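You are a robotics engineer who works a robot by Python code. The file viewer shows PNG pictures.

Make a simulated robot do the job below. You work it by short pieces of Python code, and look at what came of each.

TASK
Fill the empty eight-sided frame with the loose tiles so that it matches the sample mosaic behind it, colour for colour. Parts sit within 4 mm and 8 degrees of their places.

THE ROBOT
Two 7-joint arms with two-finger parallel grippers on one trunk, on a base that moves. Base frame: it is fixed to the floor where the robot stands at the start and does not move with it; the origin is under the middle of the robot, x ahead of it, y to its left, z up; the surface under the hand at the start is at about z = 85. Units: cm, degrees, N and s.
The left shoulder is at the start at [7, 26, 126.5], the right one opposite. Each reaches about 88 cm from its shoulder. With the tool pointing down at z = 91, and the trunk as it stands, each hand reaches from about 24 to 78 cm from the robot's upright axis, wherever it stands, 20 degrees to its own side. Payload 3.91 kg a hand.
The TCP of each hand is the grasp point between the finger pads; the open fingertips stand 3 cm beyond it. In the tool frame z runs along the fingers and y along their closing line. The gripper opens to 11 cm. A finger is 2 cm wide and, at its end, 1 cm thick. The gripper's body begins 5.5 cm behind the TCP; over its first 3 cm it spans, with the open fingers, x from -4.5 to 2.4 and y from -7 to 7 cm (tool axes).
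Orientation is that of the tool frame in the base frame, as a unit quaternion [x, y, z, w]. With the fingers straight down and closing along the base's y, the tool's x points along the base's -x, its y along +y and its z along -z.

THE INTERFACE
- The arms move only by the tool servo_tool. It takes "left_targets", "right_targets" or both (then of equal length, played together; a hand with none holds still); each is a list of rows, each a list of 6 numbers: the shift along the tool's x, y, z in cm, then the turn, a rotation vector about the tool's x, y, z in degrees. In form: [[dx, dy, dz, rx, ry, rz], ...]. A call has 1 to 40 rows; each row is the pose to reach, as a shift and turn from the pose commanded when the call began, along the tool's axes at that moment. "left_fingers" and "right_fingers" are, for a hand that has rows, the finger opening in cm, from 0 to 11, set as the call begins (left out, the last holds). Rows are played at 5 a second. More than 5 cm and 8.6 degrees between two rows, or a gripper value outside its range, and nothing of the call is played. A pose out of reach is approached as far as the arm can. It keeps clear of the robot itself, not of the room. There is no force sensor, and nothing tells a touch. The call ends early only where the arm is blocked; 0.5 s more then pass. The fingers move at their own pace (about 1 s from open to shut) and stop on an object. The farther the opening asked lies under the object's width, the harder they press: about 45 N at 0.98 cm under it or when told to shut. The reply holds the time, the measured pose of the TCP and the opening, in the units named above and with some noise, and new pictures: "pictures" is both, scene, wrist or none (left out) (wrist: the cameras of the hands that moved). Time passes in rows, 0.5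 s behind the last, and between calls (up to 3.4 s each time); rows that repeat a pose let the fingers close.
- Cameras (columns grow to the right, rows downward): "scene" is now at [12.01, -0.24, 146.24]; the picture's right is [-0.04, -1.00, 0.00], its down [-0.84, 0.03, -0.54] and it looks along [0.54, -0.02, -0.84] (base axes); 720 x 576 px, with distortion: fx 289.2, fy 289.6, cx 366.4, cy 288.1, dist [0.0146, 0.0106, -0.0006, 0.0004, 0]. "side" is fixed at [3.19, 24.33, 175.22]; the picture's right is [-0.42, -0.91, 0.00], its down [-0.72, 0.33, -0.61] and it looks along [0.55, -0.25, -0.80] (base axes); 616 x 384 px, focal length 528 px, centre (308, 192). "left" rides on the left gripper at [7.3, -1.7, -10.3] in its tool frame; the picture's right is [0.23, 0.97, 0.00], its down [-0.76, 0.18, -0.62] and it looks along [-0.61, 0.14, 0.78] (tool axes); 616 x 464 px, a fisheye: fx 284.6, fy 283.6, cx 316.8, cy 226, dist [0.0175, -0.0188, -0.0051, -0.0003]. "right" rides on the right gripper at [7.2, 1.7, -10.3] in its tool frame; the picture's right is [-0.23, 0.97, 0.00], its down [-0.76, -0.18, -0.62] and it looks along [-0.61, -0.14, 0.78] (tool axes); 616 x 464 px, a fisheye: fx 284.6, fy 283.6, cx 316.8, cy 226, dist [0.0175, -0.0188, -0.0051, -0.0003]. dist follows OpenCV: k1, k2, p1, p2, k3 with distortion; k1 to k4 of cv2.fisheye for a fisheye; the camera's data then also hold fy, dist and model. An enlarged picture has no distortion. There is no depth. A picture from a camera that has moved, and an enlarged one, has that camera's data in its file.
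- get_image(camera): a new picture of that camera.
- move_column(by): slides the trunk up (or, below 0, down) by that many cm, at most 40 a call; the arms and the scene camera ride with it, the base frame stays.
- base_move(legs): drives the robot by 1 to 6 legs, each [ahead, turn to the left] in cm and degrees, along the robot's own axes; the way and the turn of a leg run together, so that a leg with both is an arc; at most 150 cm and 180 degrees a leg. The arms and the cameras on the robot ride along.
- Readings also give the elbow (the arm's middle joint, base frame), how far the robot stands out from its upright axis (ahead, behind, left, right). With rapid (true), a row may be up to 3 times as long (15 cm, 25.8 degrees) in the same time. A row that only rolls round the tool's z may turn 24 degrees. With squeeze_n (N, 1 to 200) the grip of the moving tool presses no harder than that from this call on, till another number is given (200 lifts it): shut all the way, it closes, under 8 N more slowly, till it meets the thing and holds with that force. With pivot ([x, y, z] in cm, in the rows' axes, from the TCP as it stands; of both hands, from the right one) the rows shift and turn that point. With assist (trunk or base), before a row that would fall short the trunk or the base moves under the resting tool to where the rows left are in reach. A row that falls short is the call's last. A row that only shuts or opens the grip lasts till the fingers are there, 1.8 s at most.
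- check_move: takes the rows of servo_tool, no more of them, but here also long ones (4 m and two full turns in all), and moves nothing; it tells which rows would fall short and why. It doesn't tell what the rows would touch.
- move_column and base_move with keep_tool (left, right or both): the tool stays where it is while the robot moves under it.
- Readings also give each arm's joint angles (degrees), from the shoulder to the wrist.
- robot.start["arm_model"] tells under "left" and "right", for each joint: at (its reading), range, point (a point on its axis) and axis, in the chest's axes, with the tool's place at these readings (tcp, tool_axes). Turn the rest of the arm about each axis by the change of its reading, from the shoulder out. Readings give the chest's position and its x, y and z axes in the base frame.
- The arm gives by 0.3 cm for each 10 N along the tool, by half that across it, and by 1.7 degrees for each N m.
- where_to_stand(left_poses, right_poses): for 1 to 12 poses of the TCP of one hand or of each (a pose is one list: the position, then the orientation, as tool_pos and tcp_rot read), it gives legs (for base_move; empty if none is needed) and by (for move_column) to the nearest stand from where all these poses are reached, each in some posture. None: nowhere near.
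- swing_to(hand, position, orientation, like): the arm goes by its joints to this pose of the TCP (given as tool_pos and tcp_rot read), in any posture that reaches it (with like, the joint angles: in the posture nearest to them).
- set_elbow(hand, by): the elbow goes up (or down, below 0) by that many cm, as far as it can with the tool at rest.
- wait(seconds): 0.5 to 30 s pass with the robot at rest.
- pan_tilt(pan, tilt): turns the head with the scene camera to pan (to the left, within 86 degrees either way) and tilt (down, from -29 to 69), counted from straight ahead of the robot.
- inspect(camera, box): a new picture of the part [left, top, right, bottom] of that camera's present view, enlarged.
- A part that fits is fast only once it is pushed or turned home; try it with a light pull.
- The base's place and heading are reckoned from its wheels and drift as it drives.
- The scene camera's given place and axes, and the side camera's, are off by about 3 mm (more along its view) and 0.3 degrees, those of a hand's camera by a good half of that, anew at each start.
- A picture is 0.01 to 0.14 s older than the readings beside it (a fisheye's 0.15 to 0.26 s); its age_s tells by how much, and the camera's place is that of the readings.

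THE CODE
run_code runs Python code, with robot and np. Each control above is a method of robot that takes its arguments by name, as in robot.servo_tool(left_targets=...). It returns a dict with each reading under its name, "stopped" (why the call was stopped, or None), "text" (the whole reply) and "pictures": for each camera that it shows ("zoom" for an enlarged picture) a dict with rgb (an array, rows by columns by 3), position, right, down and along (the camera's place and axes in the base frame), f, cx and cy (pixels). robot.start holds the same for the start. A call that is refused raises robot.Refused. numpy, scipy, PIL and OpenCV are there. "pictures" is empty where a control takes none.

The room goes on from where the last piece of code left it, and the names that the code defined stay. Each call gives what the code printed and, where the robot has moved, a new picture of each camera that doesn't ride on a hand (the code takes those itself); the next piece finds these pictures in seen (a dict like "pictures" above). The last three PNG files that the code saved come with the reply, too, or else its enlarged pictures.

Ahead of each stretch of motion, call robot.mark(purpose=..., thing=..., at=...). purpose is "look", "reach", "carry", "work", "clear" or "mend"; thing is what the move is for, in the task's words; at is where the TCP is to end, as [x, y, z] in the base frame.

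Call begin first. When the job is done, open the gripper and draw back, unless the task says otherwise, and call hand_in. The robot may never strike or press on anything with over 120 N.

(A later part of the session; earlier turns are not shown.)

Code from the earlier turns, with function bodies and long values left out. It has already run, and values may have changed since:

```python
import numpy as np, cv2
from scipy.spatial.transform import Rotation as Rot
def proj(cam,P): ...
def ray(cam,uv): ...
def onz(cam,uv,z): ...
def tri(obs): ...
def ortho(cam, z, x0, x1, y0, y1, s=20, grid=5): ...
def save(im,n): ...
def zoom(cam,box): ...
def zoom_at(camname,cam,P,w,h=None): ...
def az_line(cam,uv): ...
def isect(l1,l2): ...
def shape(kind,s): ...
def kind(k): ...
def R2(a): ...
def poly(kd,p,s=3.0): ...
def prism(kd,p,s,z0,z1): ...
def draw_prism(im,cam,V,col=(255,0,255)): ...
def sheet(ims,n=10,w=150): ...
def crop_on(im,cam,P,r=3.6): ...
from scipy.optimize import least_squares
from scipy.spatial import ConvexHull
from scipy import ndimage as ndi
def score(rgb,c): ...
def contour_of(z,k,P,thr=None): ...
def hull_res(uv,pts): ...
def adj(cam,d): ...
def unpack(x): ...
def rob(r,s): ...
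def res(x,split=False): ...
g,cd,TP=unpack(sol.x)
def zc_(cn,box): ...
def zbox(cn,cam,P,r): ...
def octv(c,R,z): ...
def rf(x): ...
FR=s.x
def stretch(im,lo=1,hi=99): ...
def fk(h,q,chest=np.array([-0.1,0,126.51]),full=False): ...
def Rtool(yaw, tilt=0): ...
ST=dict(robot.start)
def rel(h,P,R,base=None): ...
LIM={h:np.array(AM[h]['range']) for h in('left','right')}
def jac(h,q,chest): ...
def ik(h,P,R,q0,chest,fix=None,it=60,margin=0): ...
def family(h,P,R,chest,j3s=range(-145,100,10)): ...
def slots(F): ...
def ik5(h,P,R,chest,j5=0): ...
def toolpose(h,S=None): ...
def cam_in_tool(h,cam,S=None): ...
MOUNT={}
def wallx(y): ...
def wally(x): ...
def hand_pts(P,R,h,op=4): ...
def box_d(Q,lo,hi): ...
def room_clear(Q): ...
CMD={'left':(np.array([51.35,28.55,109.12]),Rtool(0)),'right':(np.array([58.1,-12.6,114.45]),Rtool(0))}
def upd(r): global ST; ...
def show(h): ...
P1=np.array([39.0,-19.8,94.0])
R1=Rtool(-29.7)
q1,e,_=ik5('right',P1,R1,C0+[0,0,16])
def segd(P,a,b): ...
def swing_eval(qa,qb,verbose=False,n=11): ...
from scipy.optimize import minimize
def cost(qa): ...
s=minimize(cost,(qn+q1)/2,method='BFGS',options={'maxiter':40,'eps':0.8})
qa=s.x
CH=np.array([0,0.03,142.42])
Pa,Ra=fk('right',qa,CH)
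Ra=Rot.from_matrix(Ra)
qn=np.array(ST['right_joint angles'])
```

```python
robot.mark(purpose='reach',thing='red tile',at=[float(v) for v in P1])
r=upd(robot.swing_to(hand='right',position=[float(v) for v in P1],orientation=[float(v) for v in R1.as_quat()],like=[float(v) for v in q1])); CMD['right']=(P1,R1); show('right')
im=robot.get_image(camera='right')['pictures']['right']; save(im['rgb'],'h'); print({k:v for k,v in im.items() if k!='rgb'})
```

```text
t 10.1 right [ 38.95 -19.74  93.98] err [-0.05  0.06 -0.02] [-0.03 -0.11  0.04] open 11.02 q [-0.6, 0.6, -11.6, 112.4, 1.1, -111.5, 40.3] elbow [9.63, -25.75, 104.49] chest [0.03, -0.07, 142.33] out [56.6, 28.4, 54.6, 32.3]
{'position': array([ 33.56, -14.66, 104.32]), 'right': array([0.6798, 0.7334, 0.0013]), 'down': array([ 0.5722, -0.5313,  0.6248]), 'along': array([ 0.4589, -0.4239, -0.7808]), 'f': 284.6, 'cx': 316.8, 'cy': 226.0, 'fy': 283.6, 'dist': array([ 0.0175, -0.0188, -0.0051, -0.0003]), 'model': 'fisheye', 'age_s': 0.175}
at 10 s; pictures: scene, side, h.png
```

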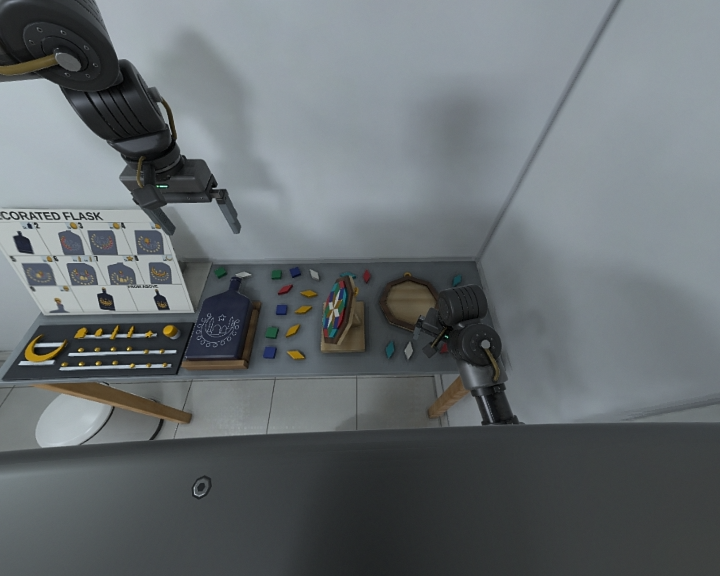

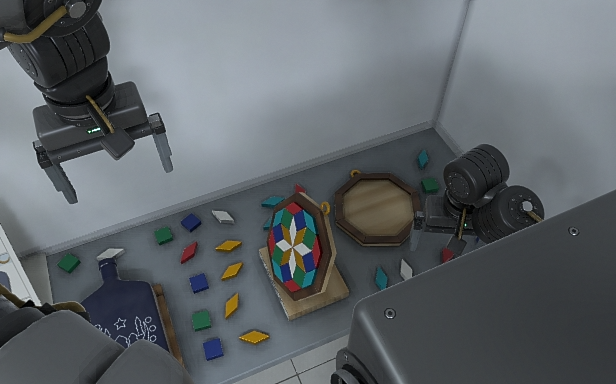

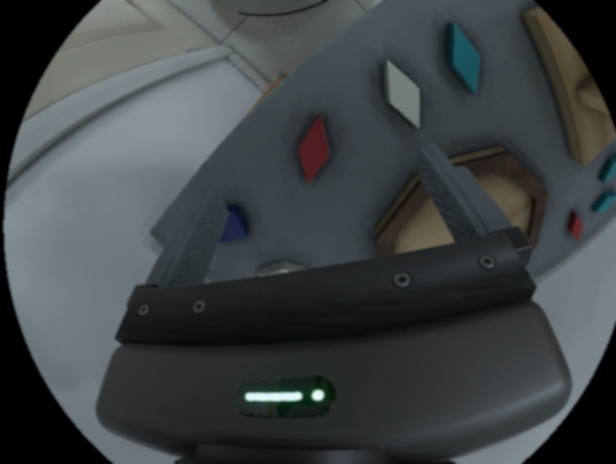

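```python
import time
ZB=84.84; HE=1.135; SS={'sq':2.911,'rh':2.884}
FP=dict(Ro=9.48,Ri=7.89,zr=86.38,zf=85.68)
FRM=np.array(FR[:3])
TL={k:np.array([*TP[k],ZB,0,0]) for k in TP}   # x,y,theta,z0,rollX,rollY
TSIG={k:0.03 for k in TL}; PLACED={}
def tile_R(p): return Rot.from_rotvec(np.radians([p[4],p[5],0]))*Rot.from_euler('z',p[2],degrees=True)
def tile_V(k,p):
    q=shape(kind(k),SS[kind(k)]); L=np.r_[np.c_[q,np.full(4,HE/2)],np.c_[q,np.full(4,-HE/2)]]
    return tile_R(p).apply(L)+[p[0],p[1],p[3]+HE/2]
def frame_V(f): return np.r_[octv(f,FP['Ro'],FP['zr']),octv(f,FP['Ri'],FP['zr']),octv(f,FP['Ri'],FP['zf'])]
def solid(V): return ConvexHull(V).equations
def boxV(x,y,z): return np.array([[a,b,c] for a in x for b in y for c in z],float)
def hand_solids(P,R,op):
    B=[boxV((-2.7,2.55),(-7,7),(-11,-5.4))]
    for sg in(-1,1):
        B+=[boxV((-1.04,1.04),(sg*(op/2-.03),sg*(op/2+1.1)),(0,3.04)),boxV((-1.1,1.1),(sg*(op/2-.03),sg*(op/2+1.7)),(-5.5,1.1))]
    return [solid(P+R.apply(b)) for b in B]
def hits(E,o,Q,tmax=1.0):
    d=Q-o; num=-(E[:,:3]@o+E[:,3]); den=d@E[:,:3].T
    with np.errstate(divide='ignore',invalid='ignore'): t=num/den
    t0=np.where(den<0,t,-np.inf).max(1); t1=np.where(den>0,t,np.inf).min(1)
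    return (t0<t1)&(t0<tmax)&(t1>0)
def cam_from(z,pos,Rc):
    M=Rc.as_matrix(); c=dict(z); c.update(position=pos,right=M[:,0],down=M[:,1],along=M[:,2]); return c
def cam_pose(z): return np.array(z['position'],float),Rot.from_matrix(np.c_[z['right'],z['down'],z['along']])
def cscore(f,c):
    r,g,b=f[...,0],f[...,1],f[...,2]; S=r+g+b+20
    if c=='G': return (g-np.maximum(r,b*1.0))/S
    if c=='B': return (b-np.maximum(r,g))/S
    if c=='R': return (r-1.6*g)/S if False else (r-g-np.abs(g-b))/S
    if c=='Y': return (np.minimum(r,1.3*g)-b)/S
    if c=='T': return (np.minimum(g,b)-r)/S
    if c=='W': return f.min(-1)/400
    if c=='Fo': return (r-b)/S*1.3
    if c=='Fi': return -(r+g)/500
def find_edges(img,uv,nrm,c,L):
    s=np.arange(-L-5,L+5.01,0.5); tg=np.c_[-nrm[:,1],nrm[:,0]]; prof=0
    for w in(-3,-1.5,0,1.5,3):
        g=(uv+tg*w)[:,None]+s[None,:,None]*nrm[:,None]; g=g.astype(np.float32)
        prof=prof+cv2.remap(img,g[...,0],g[...,1],cv2.INTER_LINEAR,borderMode=cv2.BORDER_REPLICATE)/5
    sc=cscore(prof,c); gr=-ndi.gaussian_filter1d(sc,2.5,axis=1,order=1)*2
    gw=gr*np.exp(-0.5*(s/(L*0.9))**2); gw[:,:10]=0; gw[:,-10:]=0
    i=gw.argmax(1); n=np.arange(len(uv)); st=gr[n,i]
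    dcol=prof[n,i-7]-prof[n,i+7]; lin=(prof*dcol[:,None]).sum(-1); g2=np.maximum(-ndi.gaussian_filter1d(lin,1.6,axis=1,order=1),0)
    win=np.abs(np.arange(len(s))[None]-i[:,None])<=5; g2=g2*win; g2=np.maximum(g2-0.5*g2.max(1,keepdims=True),0)
    off=(g2*s).sum(1)/np.maximum(g2.sum(1),1e-9)
    ok=(st>0.006)&(g2.sum(1)>0)
    return uv+off[:,None]*nrm,ok
def tile_edges(k,V,o):
    E=[]; front=[]
    for i in range(4):
        j=(i+1)%4; nn=np.cross(V[4+i]-V[i],V[j]-V[i]); front.append(nn@(o-V[i])>0)
    for i in range(4):
        j=(i+1)%4
        if k[0]=='W' or not front[i]: E.append((i,j))
        else: E.append((4+i,4+j))
        if k[0]!='W' and front[i]!=front[i-1]: E.append((i,4+i))
    return E
def measure(views,pos,Rc,tiles,frm,hand,use,useframe,Lcm):
    sol={k:solid(tile_V(k,p)) for k,p in tiles.items() if np.hypot(*(p[:2]-pos[:2]))<45}
    FV=frame_V(frm); rim=[]
    for i in range(8):
        j=(i+1)%8; top=FV[[i,j,8+i,8+j]]; rim.append(solid(np.r_[top,top*[1,1,0]+[0,0,84.8]]))
    M=[]
    objs=[(k,tile_V(k,tiles[k])) for k in use]+([('F',FV)] if useframe else [])
    for k,V in objs:
        if k=='F':
            E=[]
            for i in range(8):
                j=(i+1)%8; m=(V[i]+V[j])/2; nn=np.r_[m[:2]-frm[:2],0]; nn/=np.linalg.norm(nn)
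                if nn@(pos-m)<0: E.append((i,j,'Fo',-nn))
                if nn@(pos-(V[8+i]+V[8+j])/2)>0: E.append((8+i,8+j,'Fi',nn))
        else: E=[(a,b,k[0],None) for a,b in tile_edges(k,V,pos)]
        for a,b,c,inw in E:
            ln=np.linalg.norm(V[a]-V[b]); t=np.linspace(.22/ln,1-.22/ln,max(2,int(ln/0.22))); Q=V[a]+t[:,None]*(V[b]-V[a])
            ctr=(V[:4].mean(0) if c=='W' else V.mean(0)) if inw is None else (V[a]+V[b])/2+inw
            side=np.cross(V[b]-V[a],V[a]-pos); side/=np.linalg.norm(side); side*=-np.sign(side@(ctr-V[a])); tg=(V[b]-V[a])/ln
            vis=np.ones(len(Q),bool)
            for kk,E_ in sol.items():
                if kk==k: continue
                for e in(0,0.07): vis&=~hits(E_,pos,Q+side*e,0.999)
                if kk[0]==k[0] or (k=='F' and c=='Fi'): vis&=~hits(E_,pos,Q+side*.12,9)
            if k!='F':
                for E_ in rim:
                    for e in(0,0.07): vis&=~hits(E_,pos,Q+side*e,0.999)
            for E_ in hand:
                for dv in(0*tg,side*.14,-side*.1,tg*.1,-tg*.1): vis&=~hits(E_,pos,Q+dv,1.0)
            if not vis.any(): continue
            Q=Q[vis]; done=np.zeros(len(Q),bool)
            for z in views:
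                cam=cam_from(z,pos,Rc); uv=proj(cam,Q); du=proj(cam,Q+side*.02)-uv; tt=proj(cam,Q+tg*.02)-uv; tt/=np.linalg.norm(tt,axis=1,keepdims=True)
                nr=np.c_[-tt[:,1],tt[:,0]]; sg=(nr*du).sum(1); nr*=np.sign(sg)[:,None]; ppc=np.abs(sg).mean()/.02; L=max(4,round(Lcm*ppc)); H,W=z['rgb'].shape[:2]
                m=(uv[:,0]>L+6)&(uv[:,1]>L+6)&(uv[:,0]<W-L-6)&(uv[:,1]<H-L-6)&~done&((Q-pos)@cam['along']>1)
                if not m.any(): continue
                e,ok=find_edges(z['img'],uv[m],nr[m],c,L); done|=m
                if ok.any():
                    dcam=Rc.inv().apply(ray(cam,e[ok])); M.append(dict(k=k,a=a,b=b,c=c,d=dcam,dist=np.linalg.norm(Q[m][ok]-pos,axis=1),sg=np.sign(side@np.cross(V[b]-V[a],V[a]-pos))))
    return M
def edge_res(m,V,pos,Rm):
    nn=np.cross(V[m['b']]-V[m['a']],V[m['a']]-pos); nn*=m['sg']/np.linalg.norm(nn); return (m['d']@(Rm.T@nn))*m['dist']
CAMFIX={'right':np.zeros(6),'left':np.zeros(6)}
def tool_of_cam(h,pos,Rc):
    mp,mR=MOUNT[h]; R=Rc*mR.inv(); return pos-R.apply(mp),R
def grab(h,pts,r=4.5):
    full=robot.get_image(camera=h)['pictures'][h]; views=[]
    for P in pts:
        uv=proj(full,np.array(P,float)); w=np.clip(r/np.linalg.norm(np.array(P)-full['position'])*284,45,125)
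        box=[max(uv[0]-w,0),max(uv[1]-w,0),min(uv[0]+w,616),min(uv[1]+w,464)]
        if box[2]-box[0]<40 or box[3]-box[1]<40: continue
        z=zoom(h,box); z['img']=z['rgb'].astype(np.float32); views.append(z)
    return full,views
def fit(h,full,views,use,useframe=True,free={},op=None,Ls=(0.3,0.15,0.08),fsig=0.02,csig=(0.15,0.12),p0=None):
    pos0,R0=cam_pose(full) if p0 is None else p0; op=op or ST[h+'_opening']
    x=np.zeros(9+6*len(use)); sig=np.r_[[csig[0]]*3,[csig[1]]*3,fsig,fsig,fsig*6]
    for k in use: s_=TSIG[k]; sig=np.r_[sig,free.get(k,[s_,s_,s_*15,0.004,0.05,0.05])]
    def un(x):
        T=dict(TL)
        for i,k in enumerate(use): T[k]=TL[k]+x[9+6*i:15+6*i]
        return pos0+x[:3],Rot.from_rotvec(np.radians(x[3:6]))*R0,FRM+x[6:9],T
    for it,Lcm in enumerate(Ls):
        pos,Rc,f,T=un(x); M=measure(views,pos,Rc,T,f,hand_solids(*tool_of_cam(h,pos,Rc),op),use,useframe,Lcm); rs=max(Lcm/5,0.012)
        def rf(x,raw=False):
            pos,Rc,f,T=un(x); Rm=Rc.as_matrix(); VV={k:tile_V(k,T[k]) for k in use}; VV['F']=frame_V(f)
            o=[edge_res(m,VV[m['k']],pos,Rm) for m in M]
            if raw: return o
            return np.r_[rob(np.concatenate(o),rs)/0.025,x/sig]
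        s=least_squares(rf,x,x_scale=sig,max_nfev=12); x=s.x
    pos,Rc,f,T=un(x); cov=np.linalg.inv(s.jac.T@s.jac); sd=np.sqrt(np.diag(cov)); o=rf(x,True)
    stat={}
    for k in list(use)+['F']:
        rr=[r for m,r in zip(M,o) if m['k']==k]
        if rr: rr=np.concatenate(rr); stat[k]=(len(rr),round(float(np.median(np.abs(rr)))*10,2),round(float(np.median(rr))*10,2))
    return dict(h=h,pos=pos,Rc=Rc,F=f,T=T,M=M,res=o,stat=stat,dcam=x[:6],sd={k:sd[9+6*i:15+6*i] for i,k in enumerate(use)},views=views,use=use,tool=tool_of_cam(h,pos,Rc),full=full)
def overlay(F,vs=None,gain=1.4):
    ims=[]
    for z in (F['views'] if vs is None else [F['views'][i] for i in vs]):
        cam=cam_from(z,F['pos'],F['Rc']); im=np.clip(z['rgb']*gain,0,255).astype(np.uint8)
        for m,r in zip(F['M'],F['res']):
            uv=proj(cam,F['pos']+F['Rc'].apply(m['d'])*10)
            for p,e in zip(uv,r):
                if abs(p).max()<2000: cv2.circle(im,tuple((p*16).astype(int)),24,(0,255,0) if abs(e)<0.015 else (255,255,0) if abs(e)<.03 else (255,0,255),-1,cv2.LINE_AA,4)
        ims.append(cv2.copyMakeBorder(im,0,616-im.shape[0],0,0,0) if im.shape[0]<616 else im)
    return np.hstack(ims)
t0=time.time()
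full,views=grab('right',[[39,-19.8,85.5],[40.3,-10.5,85.5],[49,-16,86]]); print('grab',time.time()-t0)
F=fit('right',full,views,['R3','W3','T3'],fsig=0.05); print('fit',time.time()-t0)
print(F['dcam'].round(3),F['stat'],(F['F']-FRM).round(3)); print([(k,(F['T'][k]-TL[k]).round(2)) for k in F['use']]); print('tool',F['tool'][0].round(2),np.degrees((F['tool'][1]*R1.inv()).as_rotvec()).round(2))
save(overlay(F),'ov')
```

```text
grab 5.750764846801758
fit 8.972779989242554
[-0.128  0.037 -0.148  0.025  0.01   0.104] {'R3': (62, 1.65, -0.83), 'W3': (52, 0.08, 0.05), 'T3': (62, 0.07, -0.07), 'F': (21, 0.03, -0.02)} [-0.039 -0.04   0.048]
[('R3', array([-0.01, -0.07, -0.03,  0.  ,  0.  , -0.  ])), ('W3', array([ 0.01,  0.06, -0.39,  0.  , -0.  , -0.  ])), ('T3', array([ 0.02,  0.02,  0.13, -0.  ,  0.01,  0.  ]))]
tool [ 38.91 -19.69  93.96] [ 0.07 -0.14  0.17]
at 10 s; pictures: ov.png
```

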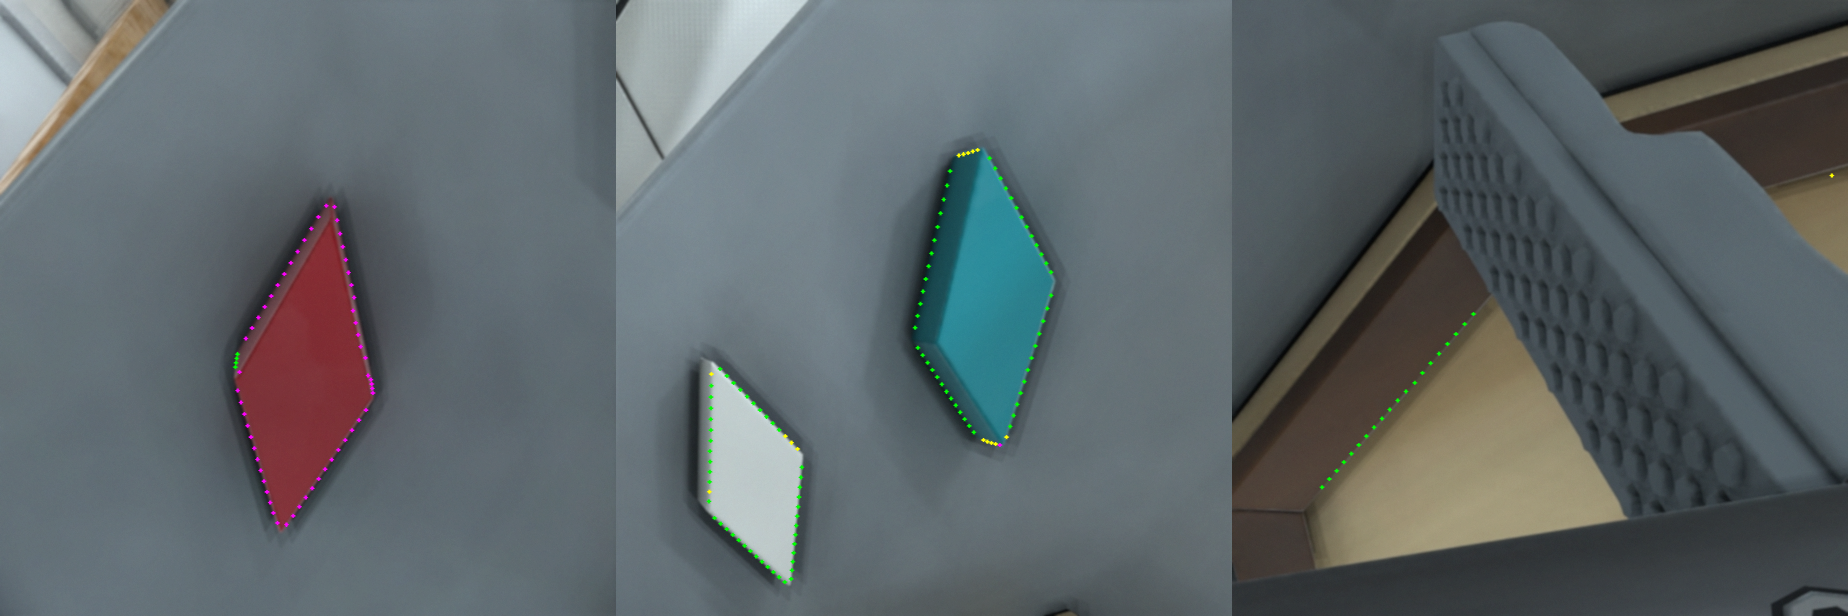

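```python
F=fit('right',full,views,['R3','W3','T3'],fsig=0.05,free={'R3':[.5,.5,5,.004,.05,.05]})
print(F['dcam'].round(3),F['stat'],(F['F']-FRM).round(3)); print([(k,(F['T'][k]-TL[k]).round(2)) for k in F['use']])
for m,r in zip(F['M'],F['res']):
    if m['k']=='R3': print(m['a'],m['b'],r.round(2))
for z in views: print({k:v for k,v in z.items() if k not in('rgb','img')})
im=views[0]['rgb'].copy(); draw_prism(im,cam_from(views[0],F['pos'],F['Rc']),tile_V('R3',F['T']['R3'])); save(im,'ov')
```

```text
[-0.183 -0.021 -0.008 -0.003  0.007  0.041] {'R3': (62, 0.07, -0.04), 'W3': (52, 0.13, 0.13), 'T3': (62, 0.03, 0.01), 'F': (22, 0.04, -0.01)} [-0.04   0.012  0.042]
[('R3', array([ 0.26, -0.57,  0.66, -0.  , -0.  ,  0.  ])), ('W3', array([ 0.  ,  0.01, -0.4 ,  0.  , -0.  , -0.  ])), ('T3', array([ 0.02, -0.01, -0.02, -0.  , -0.  ,  0.  ]))]
0 1 [-0.02 -0.01 -0.01 -0.01 -0.   -0.   -0.   -0.    0.    0.    0.01  0.01  0.01]
5 6 [-0.02 -0.02 -0.02 -0.02 -0.02 -0.02 -0.01 -0.01 -0.01 -0.01 -0.01 -0.01  0.06]
1 5 [0.05 0.04 0.04 0.03 0.01]
6 7 [-0.01 -0.01 -0.01 -0.   -0.   -0.    0.   -0.    0.    0.    0.01  0.01  0.01]
3 0 [-0.02 -0.02 -0.01 -0.01 -0.01 -0.01 -0.01 -0.   -0.    0.    0.    0.   -0.02]
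3 7 [ 0.   -0.07  0.    0.    0.  ]
{'position': array([ 33.56, -14.66, 104.32]), 'right': array([0.6798, 0.7334, 0.0013]), 'down': array([ 0.5722, -0.5313,  0.6248]), 'along': array([ 0.4589, -0.4239, -0.7808]), 'f': 1216.1, 'cx': 316.5, 'cy': 710.2, 'age_s': 0.175}
{'position': array([ 33.56, -14.66, 104.32]), 'right': array([0.6798, 0.7334, 0.0013]), 'down': array([ 0.5722, -0.5313,  0.6248]), 'along': array([ 0.4589, -0.4239, -0.7808]), 'f': 735.2, 'cx': -114.3, 'cy': 859.4, 'age_s': 0.175}
{'position': array([ 33.56, -14.66, 104.32]), 'right': array([0.6798, 0.7334, 0.0013]), 'down': array([ 0.5722, -0.5313,  0.6248]), 'along': array([ 0.4589, -0.4239, -0.7808]), 'f': 1307.9, 'cx': -290.9, 'cy': 436.3, 'age_s': 0.175}
at 10 s; pictures: ov.png
```

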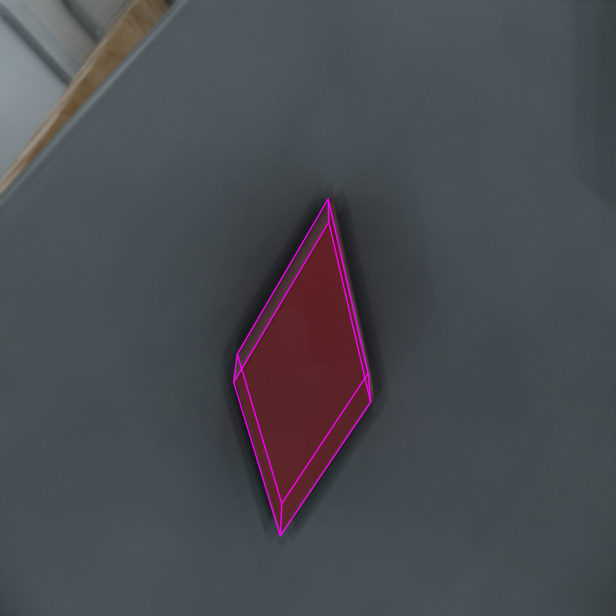

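```python
full2,views2=grab('right',[[39,-19.8,85.5],[39.5,-17,85.5]])
ims=[]
for z in views2:
    im=z['rgb'].copy(); draw_prism(im,cam_from(z,F['pos'],F['Rc']),tile_V('R3',TL['R3'])); draw_prism(im,cam_from(z,F['pos'],F['Rc']),tile_V('W3',TL['W3'])); ims.append(im); print({k:v for k,v in z.items() if k in('f','cx','cy','age_s')})
z=dict(full2); k=4; z['f']*=k; z['fy']*=k; z['cx']=(z['cx']-260+.5)*k-.5; z['cy']=(z['cy']-50+.5)*k-.5
im=cv2.resize(full2['rgb'][50:204,260:414],None,fx=k,fy=k,interpolation=cv2.INTER_CUBIC); draw_prism(im,cam_from(z,F['pos'],F['Rc']),tile_V('R3',TL['R3'])); draw_prism(im,cam_from(z,F['pos'],F['Rc']),tile_V('W3',TL['W3'])); ims.append(im)
save(np.hstack(ims),'ov')
```

```text
{'f': 1216.1, 'cx': 316.5, 'cy': 710.2, 'age_s': 0.175}
{'f': 1096.1, 'cx': 153.1, 'cy': 775.9, 'age_s': 0.175}
at 10 s; pictures: ov.png
```

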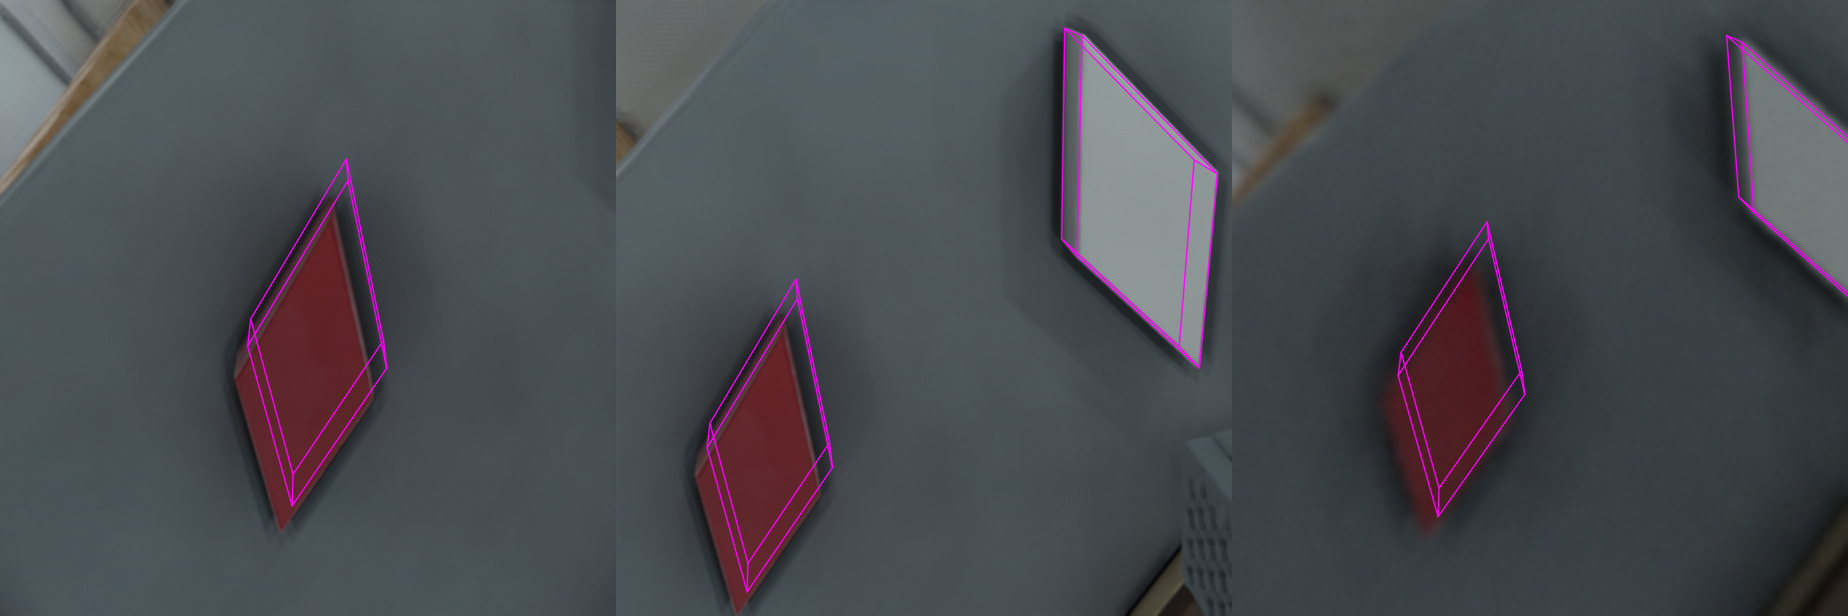

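```python
zz=zc_('side',[365,215,475,300]); im=zz['rgb'].copy()
for k in('R3','W3','T3'): draw_prism(im,zz,tile_V(k,TL[k]))
draw_prism(im,zz,tile_V('R3',F['T']['R3']),(0,255,0))
save(cv2.resize(im,None,fx=2,fy=2,interpolation=cv2.INTER_CUBIC),'ov')
print(TL['R3'],F['T']['R3'],TP['R3'])
```

```text
[ 38.9609791  -19.80540518 -52.15787965  84.84         0.           0.        ] [ 39.22479232 -20.37749703 -51.49620222  84.8398265   -0.0018941    0.00284788] [ 38.9609791  -19.80540518 -52.15787965]
at 10 s; pictures: ov.png
```

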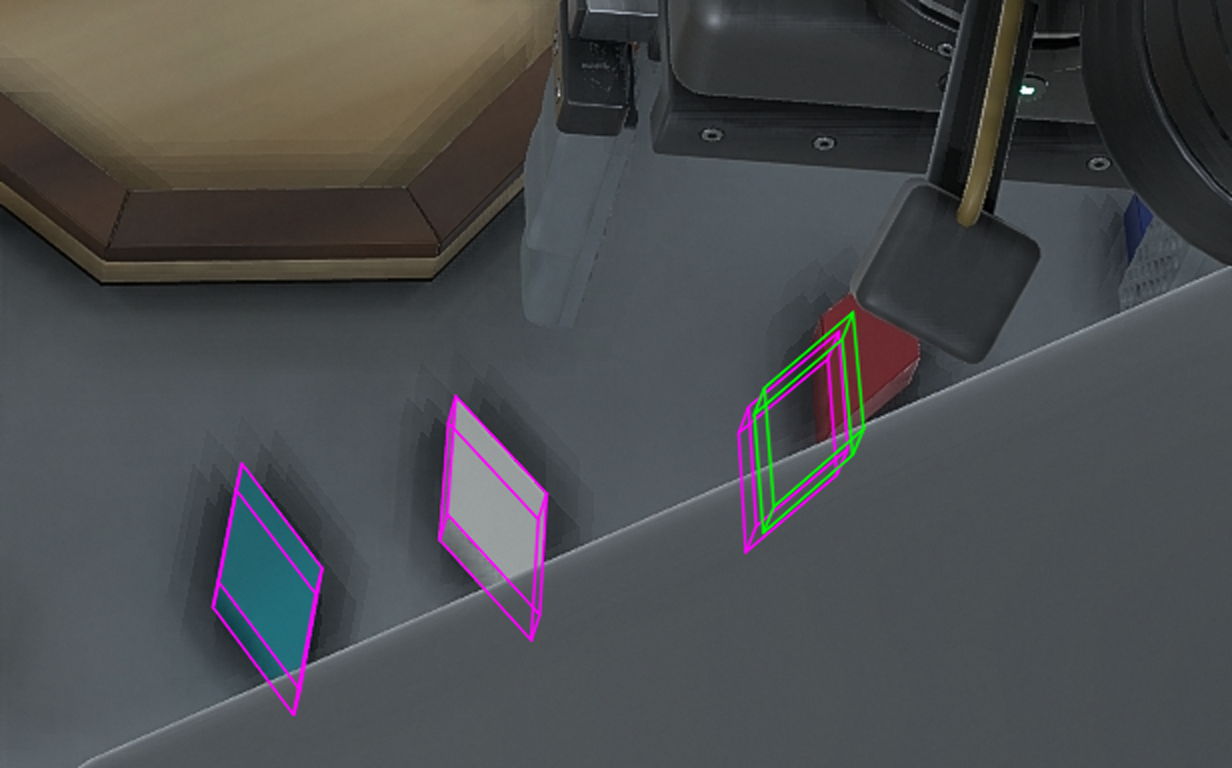

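```python
print(zz['age_s'])
r=upd(robot.wait(seconds=0.5)); show('right')
full,views=grab('right',[[39.5,-21,85.5],[40.3,-10.5,85.5]],r=5.5)
zz=zc_('side',[365,215,475,300]); im=zz['rgb'].copy()
for k in('R3','W3','T3'): draw_prism(im,zz,tile_V(k,TL[k]))
z=views[0]; im2=z['rgb'].copy(); draw_prism(im2,cam_from(z,F['pos'],F['Rc']),tile_V('R3',TL['R3']))
save(np.hstack([cv2.copyMakeBorder(im,0,232,0,0,0),im2]),'ov'); print(full['position'])
```

```text
0.082
t 10.6 right [ 38.98 -19.74  93.99] err [-0.02  0.06 -0.01] [-0.03 -0.11  0.04] open 11.02 q [-0.6, 0.6, -11.6, 112.3, 1.1, -111.5, 40.3] elbow [9.63, -25.75, 104.49] chest [0.03, -0.08, 142.34] out [56.6, 28.4, 54.6, 32.3]
[ 33.57 -14.66 104.32]
at 11 s; pictures: scene, side, ov.png
```

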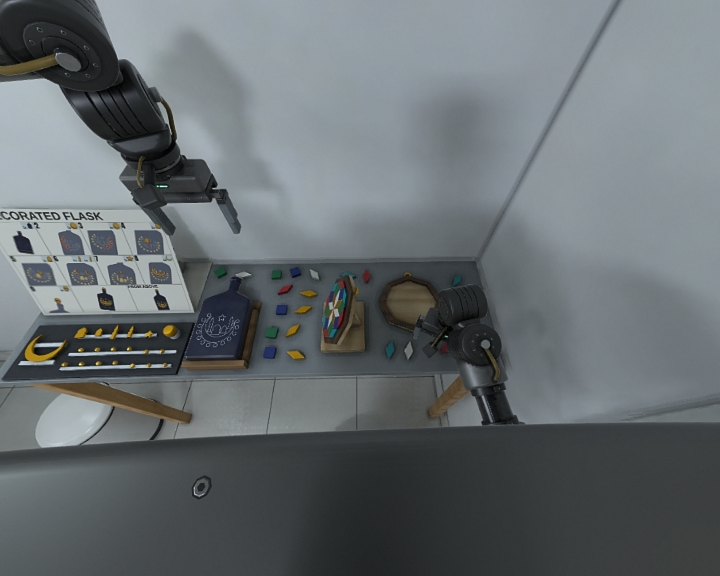

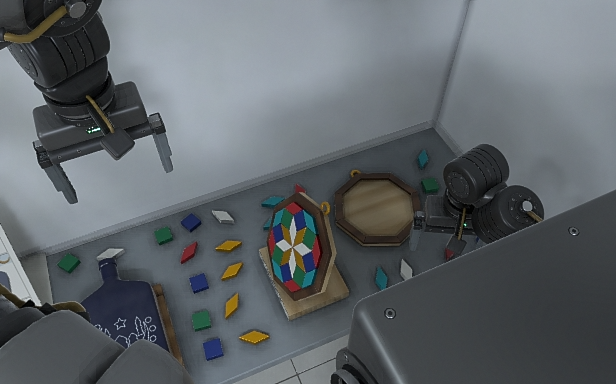

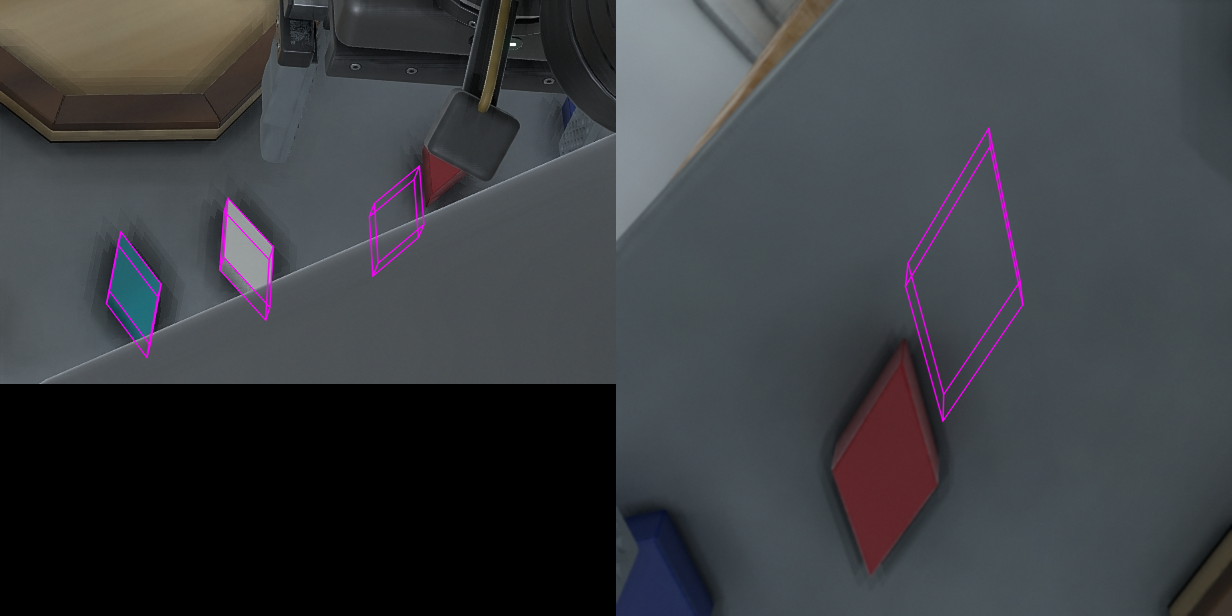

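```python
def blob(h,full,k,p0=None,rad=7):
    pos,Rc=p0 or cam_pose(full); cam=cam_from(full,pos,Rc); c=TL[k][:2]
    im=ortho(cam,ZB+HE*.7,c[0]-rad,c[0]+rad,c[1]-rad,c[1]+rad,10,0).astype(np.float32); sc=cscore(im,k[0])
    m=sc>({'W':0.27,'G':.05,'B':.09,'R':.1,'Y':.15,'T':.1}[k[0]]); lab,n=ndi.label(ndi.binary_opening(m,iterations=2)); out=[]
    for l in range(1,n+1):
        ii,jj=np.nonzero(lab==l)
        if len(ii)>250: out.append((np.array([c[0]+rad-ii.mean()/10,c[1]+rad-jj.mean()/10]),len(ii)))
    return sorted(out,key=lambda o:np.linalg.norm(o[0]-c))
b=blob('right',full,'R3'); print(b); TL['R3'][:2]=b[0][0]
WIDE=[.5,.5,5,.004,.05,.05]
F=fit('right',full,views,['R3','W3','T3','B4'],free={'R3':WIDE},Ls=(0.4,0.2,0.1,0.08))
print(F['dcam'].round(3),F['stat'],(F['F']-FRM).round(3)); print([(k,(F['T'][k]-TL[k]).round(2)) for k in F['use']]); print(F['T']['R3'].round(2)); print('tool',F['tool'][0].round(2),np.degrees((F['tool'][1]*R1.inv()).as_rotvec()).round(2))
TL['R3']=F['T']['R3']; save(overlay(F),'ov')
```

```text
[(array([ 40.97981968, -23.69844866]), 690)]
[-0.124 -0.061 -0.08   0.035  0.034 -0.021] {'R3': (62, 0.03, 0.02), 'W3': (52, 0.12, 0.12), 'T3': (62, 0.04, -0.03), 'B4': (17, 0.1, -0.01), 'F': (3, 0.16, 0.16)} [-0.006  0.014 -0.031]
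[('R3', array([-0.19, -0.05, -0.75,  0.  ,  0.  , -0.  ])), ('W3', array([-0.  , -0.01, -0.55,  0.  , -0.  , -0.  ])), ('T3', array([ 0.02, -0.03, -0.06, -0.  ,  0.  ,  0.  ])), ('B4', array([ 0.  ,  0.  , -0.06, -0.  , -0.  , -0.  ]))]
[ 40.79 -23.75 -52.91  84.84   0.    -0.  ]
tool [ 38.92 -19.8   94.03] [ 0.05 -0.15  0.09]
at 11 s; pictures: ov.png
```

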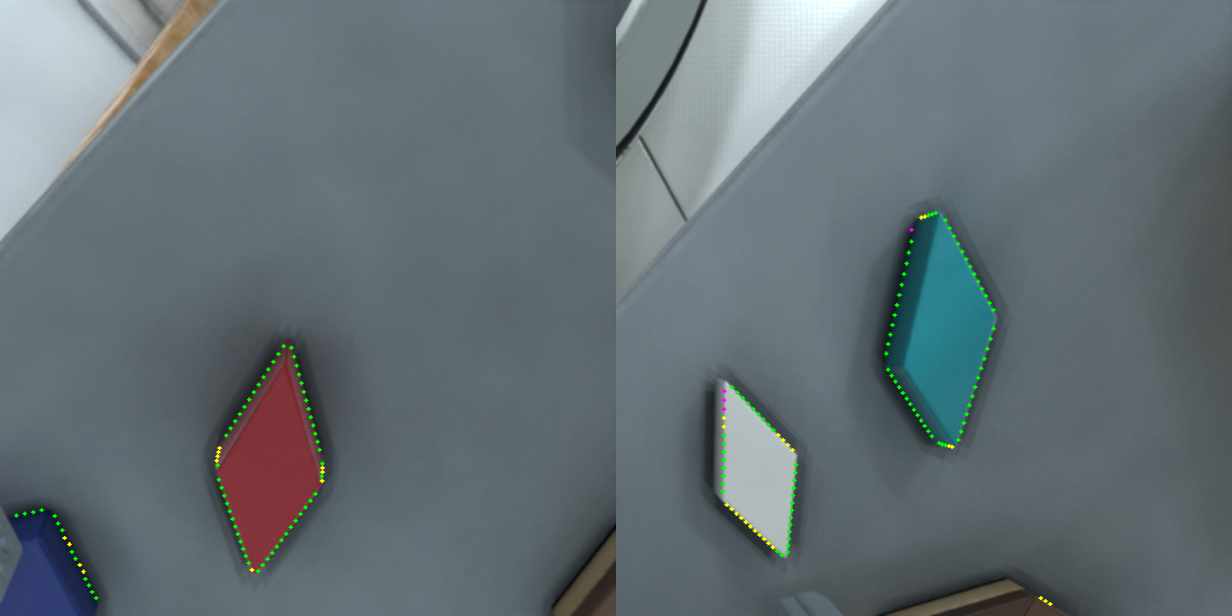

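```python
from scipy.spatial.transform import Slerp
def plan(h,wps,v=3.6,w=7.5,blend=3.0,vend=0.6,vstart=1.2):
    P0,R0=CMD[h]; Ps=[P0]+[np.array(p,float) for p,_ in wps]; Rs=[R0]+[r for _,r in wps]
    n=len(Ps); L=[max(np.linalg.norm(Ps[i+1]-Ps[i]),1e-6) for i in range(n-1)]
    rv=[np.zeros(3)]
    for r in Rs[1:]: rv.append(np.degrees((r*R0.inv()).as_rotvec()))
    X=np.c_[np.array(Ps),np.array(rv)]; D=[X[0]]
    for i in range(1,n):
        if i<n-1:
            fa=min(blend/L[i-1],.5 if i>1 else .6); fb=min(blend/L[i],.5 if i<n-2 else .6)
            a=X[i]+(X[i-1]-X[i])*fa; b=X[i]+(X[i+1]-X[i])*fb
            D+=list(np.linspace(D[-1],a,40)[1:]); D+=[(1-t)**2*a+2*t*(1-t)*X[i]+t*t*b for t in np.linspace(0,1,30)[1:]]
        else: D+=list(np.linspace(D[-1],X[i],40)[1:])
    D=np.array(D); d=np.diff(D,axis=0); ds=np.maximum(np.linalg.norm(d[:,:3],axis=1),np.linalg.norm(d[:,3:],axis=1)*v/w)+1e-9
    s=np.r_[0,np.cumsum(ds)]; sm=(s[1:]+s[:-1])/2; acc=1.0
    vv=np.minimum(v,np.minimum(np.sqrt(vstart**2+2*acc*sm),np.sqrt(vend**2+2*acc*.7*(s[-1]-sm))))
    t=np.r_[0,np.cumsum(ds/vv)]; N=max(1,int(np.ceil(t[-1]))); ts=np.linspace(0,t[-1],N+1)[1:]
    Y=np.c_[[np.interp(ts,t,D[:,j]) for j in range(6)]].T
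    return [(y[:3],Rot.from_rotvec(np.radians(y[3:]))*R0) for y in Y]
def path_clear(h,path,op=4):
    cs=[room_clear(hand_pts(p,R,h,op)) for p,R in path]; return {k:min(c[k] for c in cs) for k in cs[0]}
def play(h,path,fingers=None,**kw):
    for i in range(0,len(path),40):
        seg=path[i:i+40]; rows=[[float(v) for v in rel(h,p,R,CMD[h])] for p,R in seg]
        a={h+'_targets':rows}
        if fingers is not None: a[h+'_fingers']=float(fingers)
        r=upd(robot.servo_tool(**a,**kw)); CMD[h]=seg[-1]
        if r['stopped'] or 'short' in r['text']:
            print(r['text']); CMD[h]=toolpose(h); raise RuntimeError('move ended early')
    return r
def go(h,wps,fingers=None,minclear=0.8,kw={},**pk):
    path=plan(h,wps,**pk); c=path_clear(h,path,fingers or ST[h+'_opening'])
    assert min(c.values())>=minclear,c
    if len(path)<=40:
        ck=robot.check_move(**{h+'_targets':[[float(v) for v in rel(h,p,R,CMD[h])] for p,R in path]})
        assert 'every row is in reach' in ck['text'],ck['text']
    return play(h,path,fingers,**kw)
def grip(h,op,**kw): return play(h,[CMD[h]],op,**kw)
def mark(purpose,thing,P): robot.mark(purpose=purpose,thing=thing,at=[round(float(v),2) for v in P])
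NAME={'R':'red tile','T':'teal tile','W':'white tile','Y':'yellow tile','B':'blue tile','G':'green tile'}
ZTOP=86.01; DEPTH=0.45
def yaw_of(R): x=R.apply([-1,0,0]); return np.degrees(np.arctan2(x[1],x[0]))
def toward(F,P,R):
    # commanded pose that brings the measured tool to (P,R)
    h=F['h']; return CMD[h][0]+(np.array(P)-F['tool'][0]),(R*F['tool'][1].inv())*CMD[h][1]
k='R3'; h='right'
Pg=np.r_[TL[k][:2],ZTOP-DEPTH+3]; Rg=Rtool(TL[k][2]+22.5)
Pc,Rc_=toward(F,Pg,Rg)
mark('reach',NAME[k[0]],Pc)
go(h,[(Pc+[0,0,3],Rc_),(Pc,Rc_)],fingers=3.4,v=2.0,blend=2); show(h)
full,views=grab(h,[[*TL[k][:2],85.5],[40.3,-12,85.5]])
F=fit(h,full,views,['R3','W3','T3','B4'])
print(F['dcam'].round(3),F['stat']); print('tool',F['tool'][0].round(2),'want',Pg.round(2),np.degrees((F['tool'][1]*Rg.inv()).as_rotvec()).round(2))
save(overlay(F),'ov')
```

```text
t 12.1 right [ 40.97 -23.62  88.67] err [0.1  0.12 0.14] [ 0.08 -0.04 -0.13] open 3.4 q [0.0, 0.3, -4.8, 101.5, 2.3, -101.5, 33.2] elbow [10.03, -25.96, 104.67] chest [0.04, -0.08, 142.34] out [56.6, 28.4, 54.6, 32.3]
[ 0.005 -0.032 -0.018  0.053 -0.042  0.06 ] {'R3': (62, 0.06, -0.02), 'W3': (52, 0.03, -0.01), 'T3': (62, 0.04, -0.02), 'B4': (3, 0.03, -0.03), 'F': (20, 0.06, -0.01)}
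tool [ 40.85 -23.62  88.69] want [ 40.79 -23.75  88.56] [ 0.22  0.11 -0.23]
at 12 s; pictures: scene, side, ov.png
```

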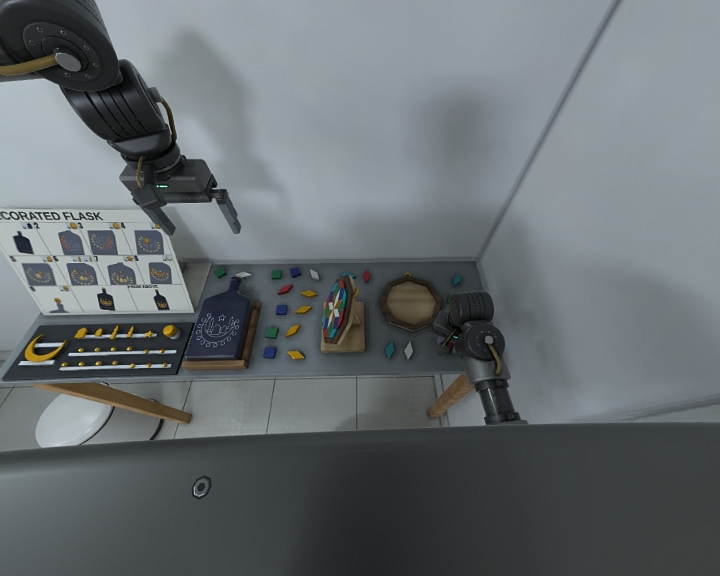

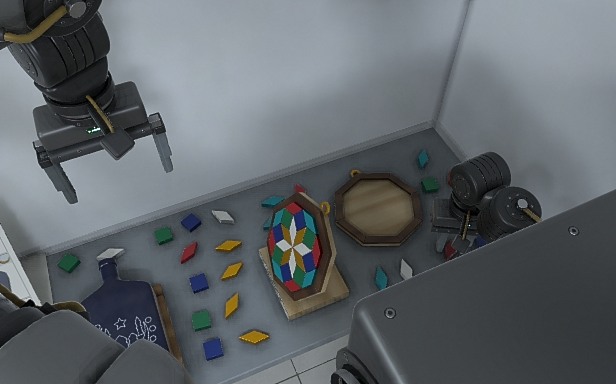

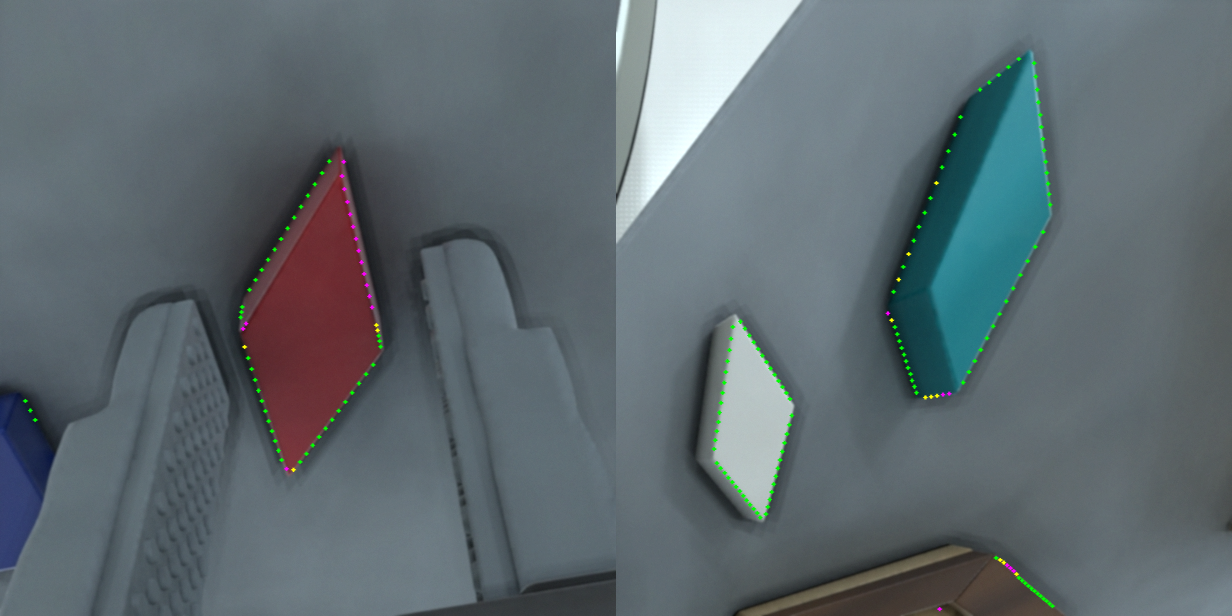

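```python
def tile_edges(k,V,o):
    E=[]; cs=[]
    for i in range(4):
        j=(i+1)%4; nn=np.cross(V[4+i]-V[i],V[j]-V[i]); d=o-(V[i]+V[j])/2; cs.append(nn@d/np.linalg.norm(nn)/np.linalg.norm(d))
    for i in range(4):
        j=(i+1)%4
        if k[0]=='W' or cs[i]<0.02: E.append((i,j))
        elif cs[i]>0.2: E.append((4+i,4+j))
    return E
Pc,Rc_=toward(F,Pg,Rg)
play(h,[(Pc,Rc_),(Pc,Rc_)],0,squeeze_n=10); show(h)
full,views=grab(h,[[*TL[k][:2],85.5],[40.3,-12,85.5]])
F=fit(h,full,views,['R3','W3','T3','B4'],free={'R3':[.2,.2,3,.03,.5,.5]},op=2.04)
def in_tool(F,k):
    P,R=F['tool']; p=F['T'][k]; c=R.inv().apply([p[0],p[1],p[3]+HE/2]-P); return c,R.inv()*tile_R(p)
print(F['dcam'].round(3),F['stat']); print('tool',F['tool'][0].round(2),'want',Pg.round(2),np.degrees((F['tool'][1]*Rg.inv()).as_rotvec()).round(2)); print((F['T'][k]-TL[k]).round(2),in_tool(F,k)[0].round(3))
save(overlay(F,[0]),'ov')
```

```text
t 13.1 right [ 40.84 -23.71  88.37] err [ 0.02  0.16 -0.04] [-0.25  0.22  0.11] open 2.2 q [-0.3, 0.7, -5.0, 101.3, 2.1, -101.3, 33.2] elbow [9.94, -26.19, 104.63] chest [0.03, -0.06, 142.34] out [56.5, 28.4, 54.6, 32.3]
[-0.087 -0.035 -0.101 -0.015  0.014  0.104] {'R3': (26, 0.46, -0.46), 'W3': (52, 0.02, -0.0), 'T3': (52, 0.02, -0.01), 'B4': (10, 0.03, -0.03), 'F': (12, 0.11, 0.01)}
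tool [ 40.69 -23.81  88.39] want [ 40.79 -23.75  88.56] [-0.11  0.17  0.22]
[ 0.02 -0.13 -3.32 -0.01  0.1  -0.07] [-0.141  0.016  2.986]
at 13 s; pictures: scene, side, ov.png
```

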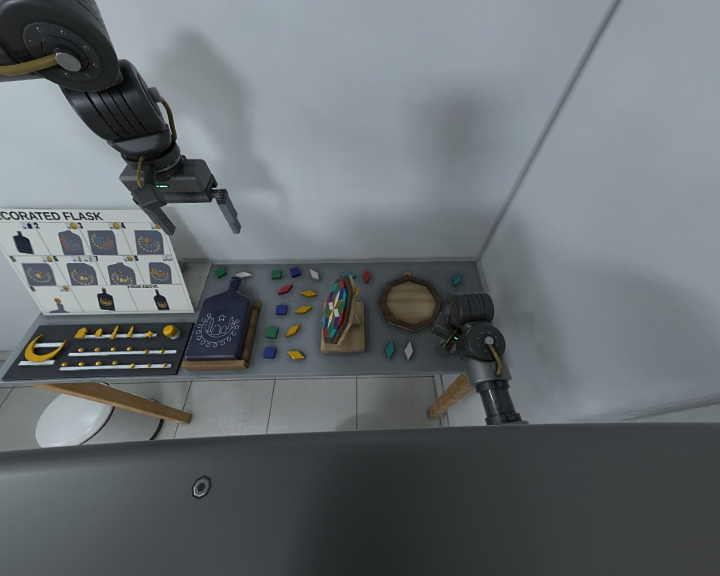

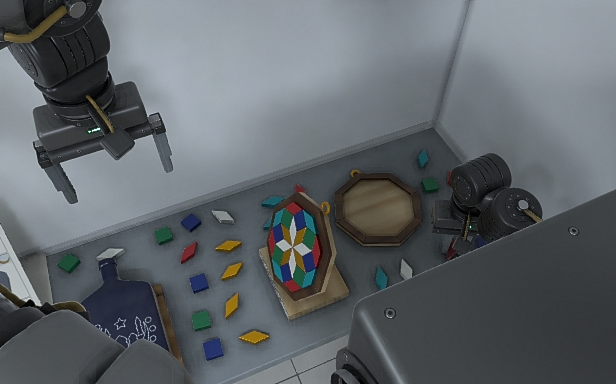

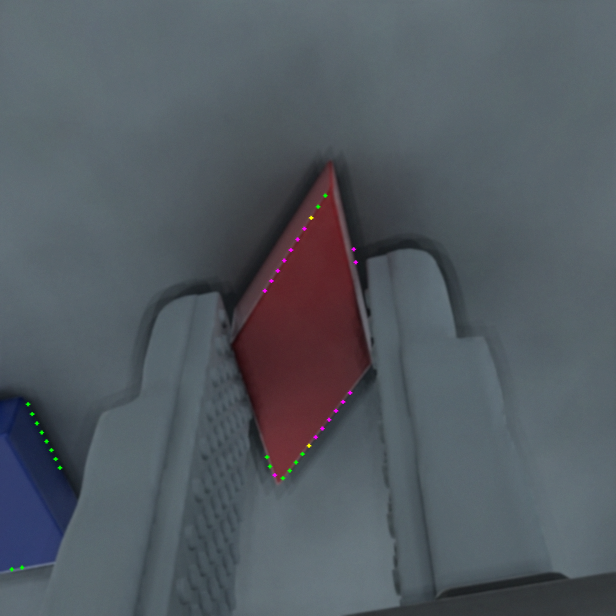

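```python
def cscore(f,c):
    r,g,b=f[...,0],f[...,1],f[...,2]; S=r+g+b+20
    if c=='W': return f.min(-1)/400
    if c=='Fo': return (r-b)/S*1.3
    if c=='Fi': return -(r+g)/500
    if c=='G': v=(g-np.maximum(r,b))/S; c0=.07
    if c=='B': v=(b-np.maximum(r,g))/S-.025; c0=.10
    if c=='R': v=(r-g-np.abs(g-b))/S; c0=.13
    if c=='Y': v=(np.minimum(r,1.3*g)-b)/S; c0=.2
    if c=='T': v=(np.minimum(g,b)-r)/S-.03; c0=.13
    return 0.2*np.tanh(np.maximum(v,-0.02)/c0)
r=upd(robot.wait(seconds=0.5)); show(h)
full,views=grab(h,[[*TL[k][:2],85.5],[40.3,-12,85.5]])
F=fit(h,full,views,['R3','W3','T3','B4'],free={'R3':[.2,.2,3,.03,.5,.5]},op=2.04)
print(F['dcam'].round(3),F['stat']); print('tool',F['tool'][0].round(2),'want',Pg.round(2),np.degrees((F['tool'][1]*Rg.inv()).as_rotvec()).round(2)); print((F['T'][k]-TL[k]).round(2),in_tool(F,k)[0].round(3))
save(overlay(F,[0]),'ov')
```

```text
t 13.8 right [ 40.87 -23.71  88.39] err [ 0.05  0.16 -0.02] [ 0.22  0.22 -0.11] open 1.98 q [-0.2, 0.6, -4.9, 101.3, 2.1, -101.3, 33.2] elbow [9.83, -25.95, 104.57] chest [0.04, -0.08, 142.34] out [56.6, 28.4, 54.6, 32.3]
[-0.075 -0.019 -0.082  0.003  0.     0.027] {'R3': (28, 0.04, 0.02), 'W3': (52, 0.04, -0.03), 'T3': (52, 0.03, 0.03), 'B4': (10, 0.13, 0.04), 'F': (13, 0.07, -0.03)}
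tool [ 40.7  -23.79  88.42] want [ 40.79 -23.75  88.56] [-0.11  0.2   0.15]
[-0.05 -0.14  0.38  0.01 -0.02  0.06] [-0.091 -0.05   3.002]
at 14 s; pictures: scene, side, ov.png
```

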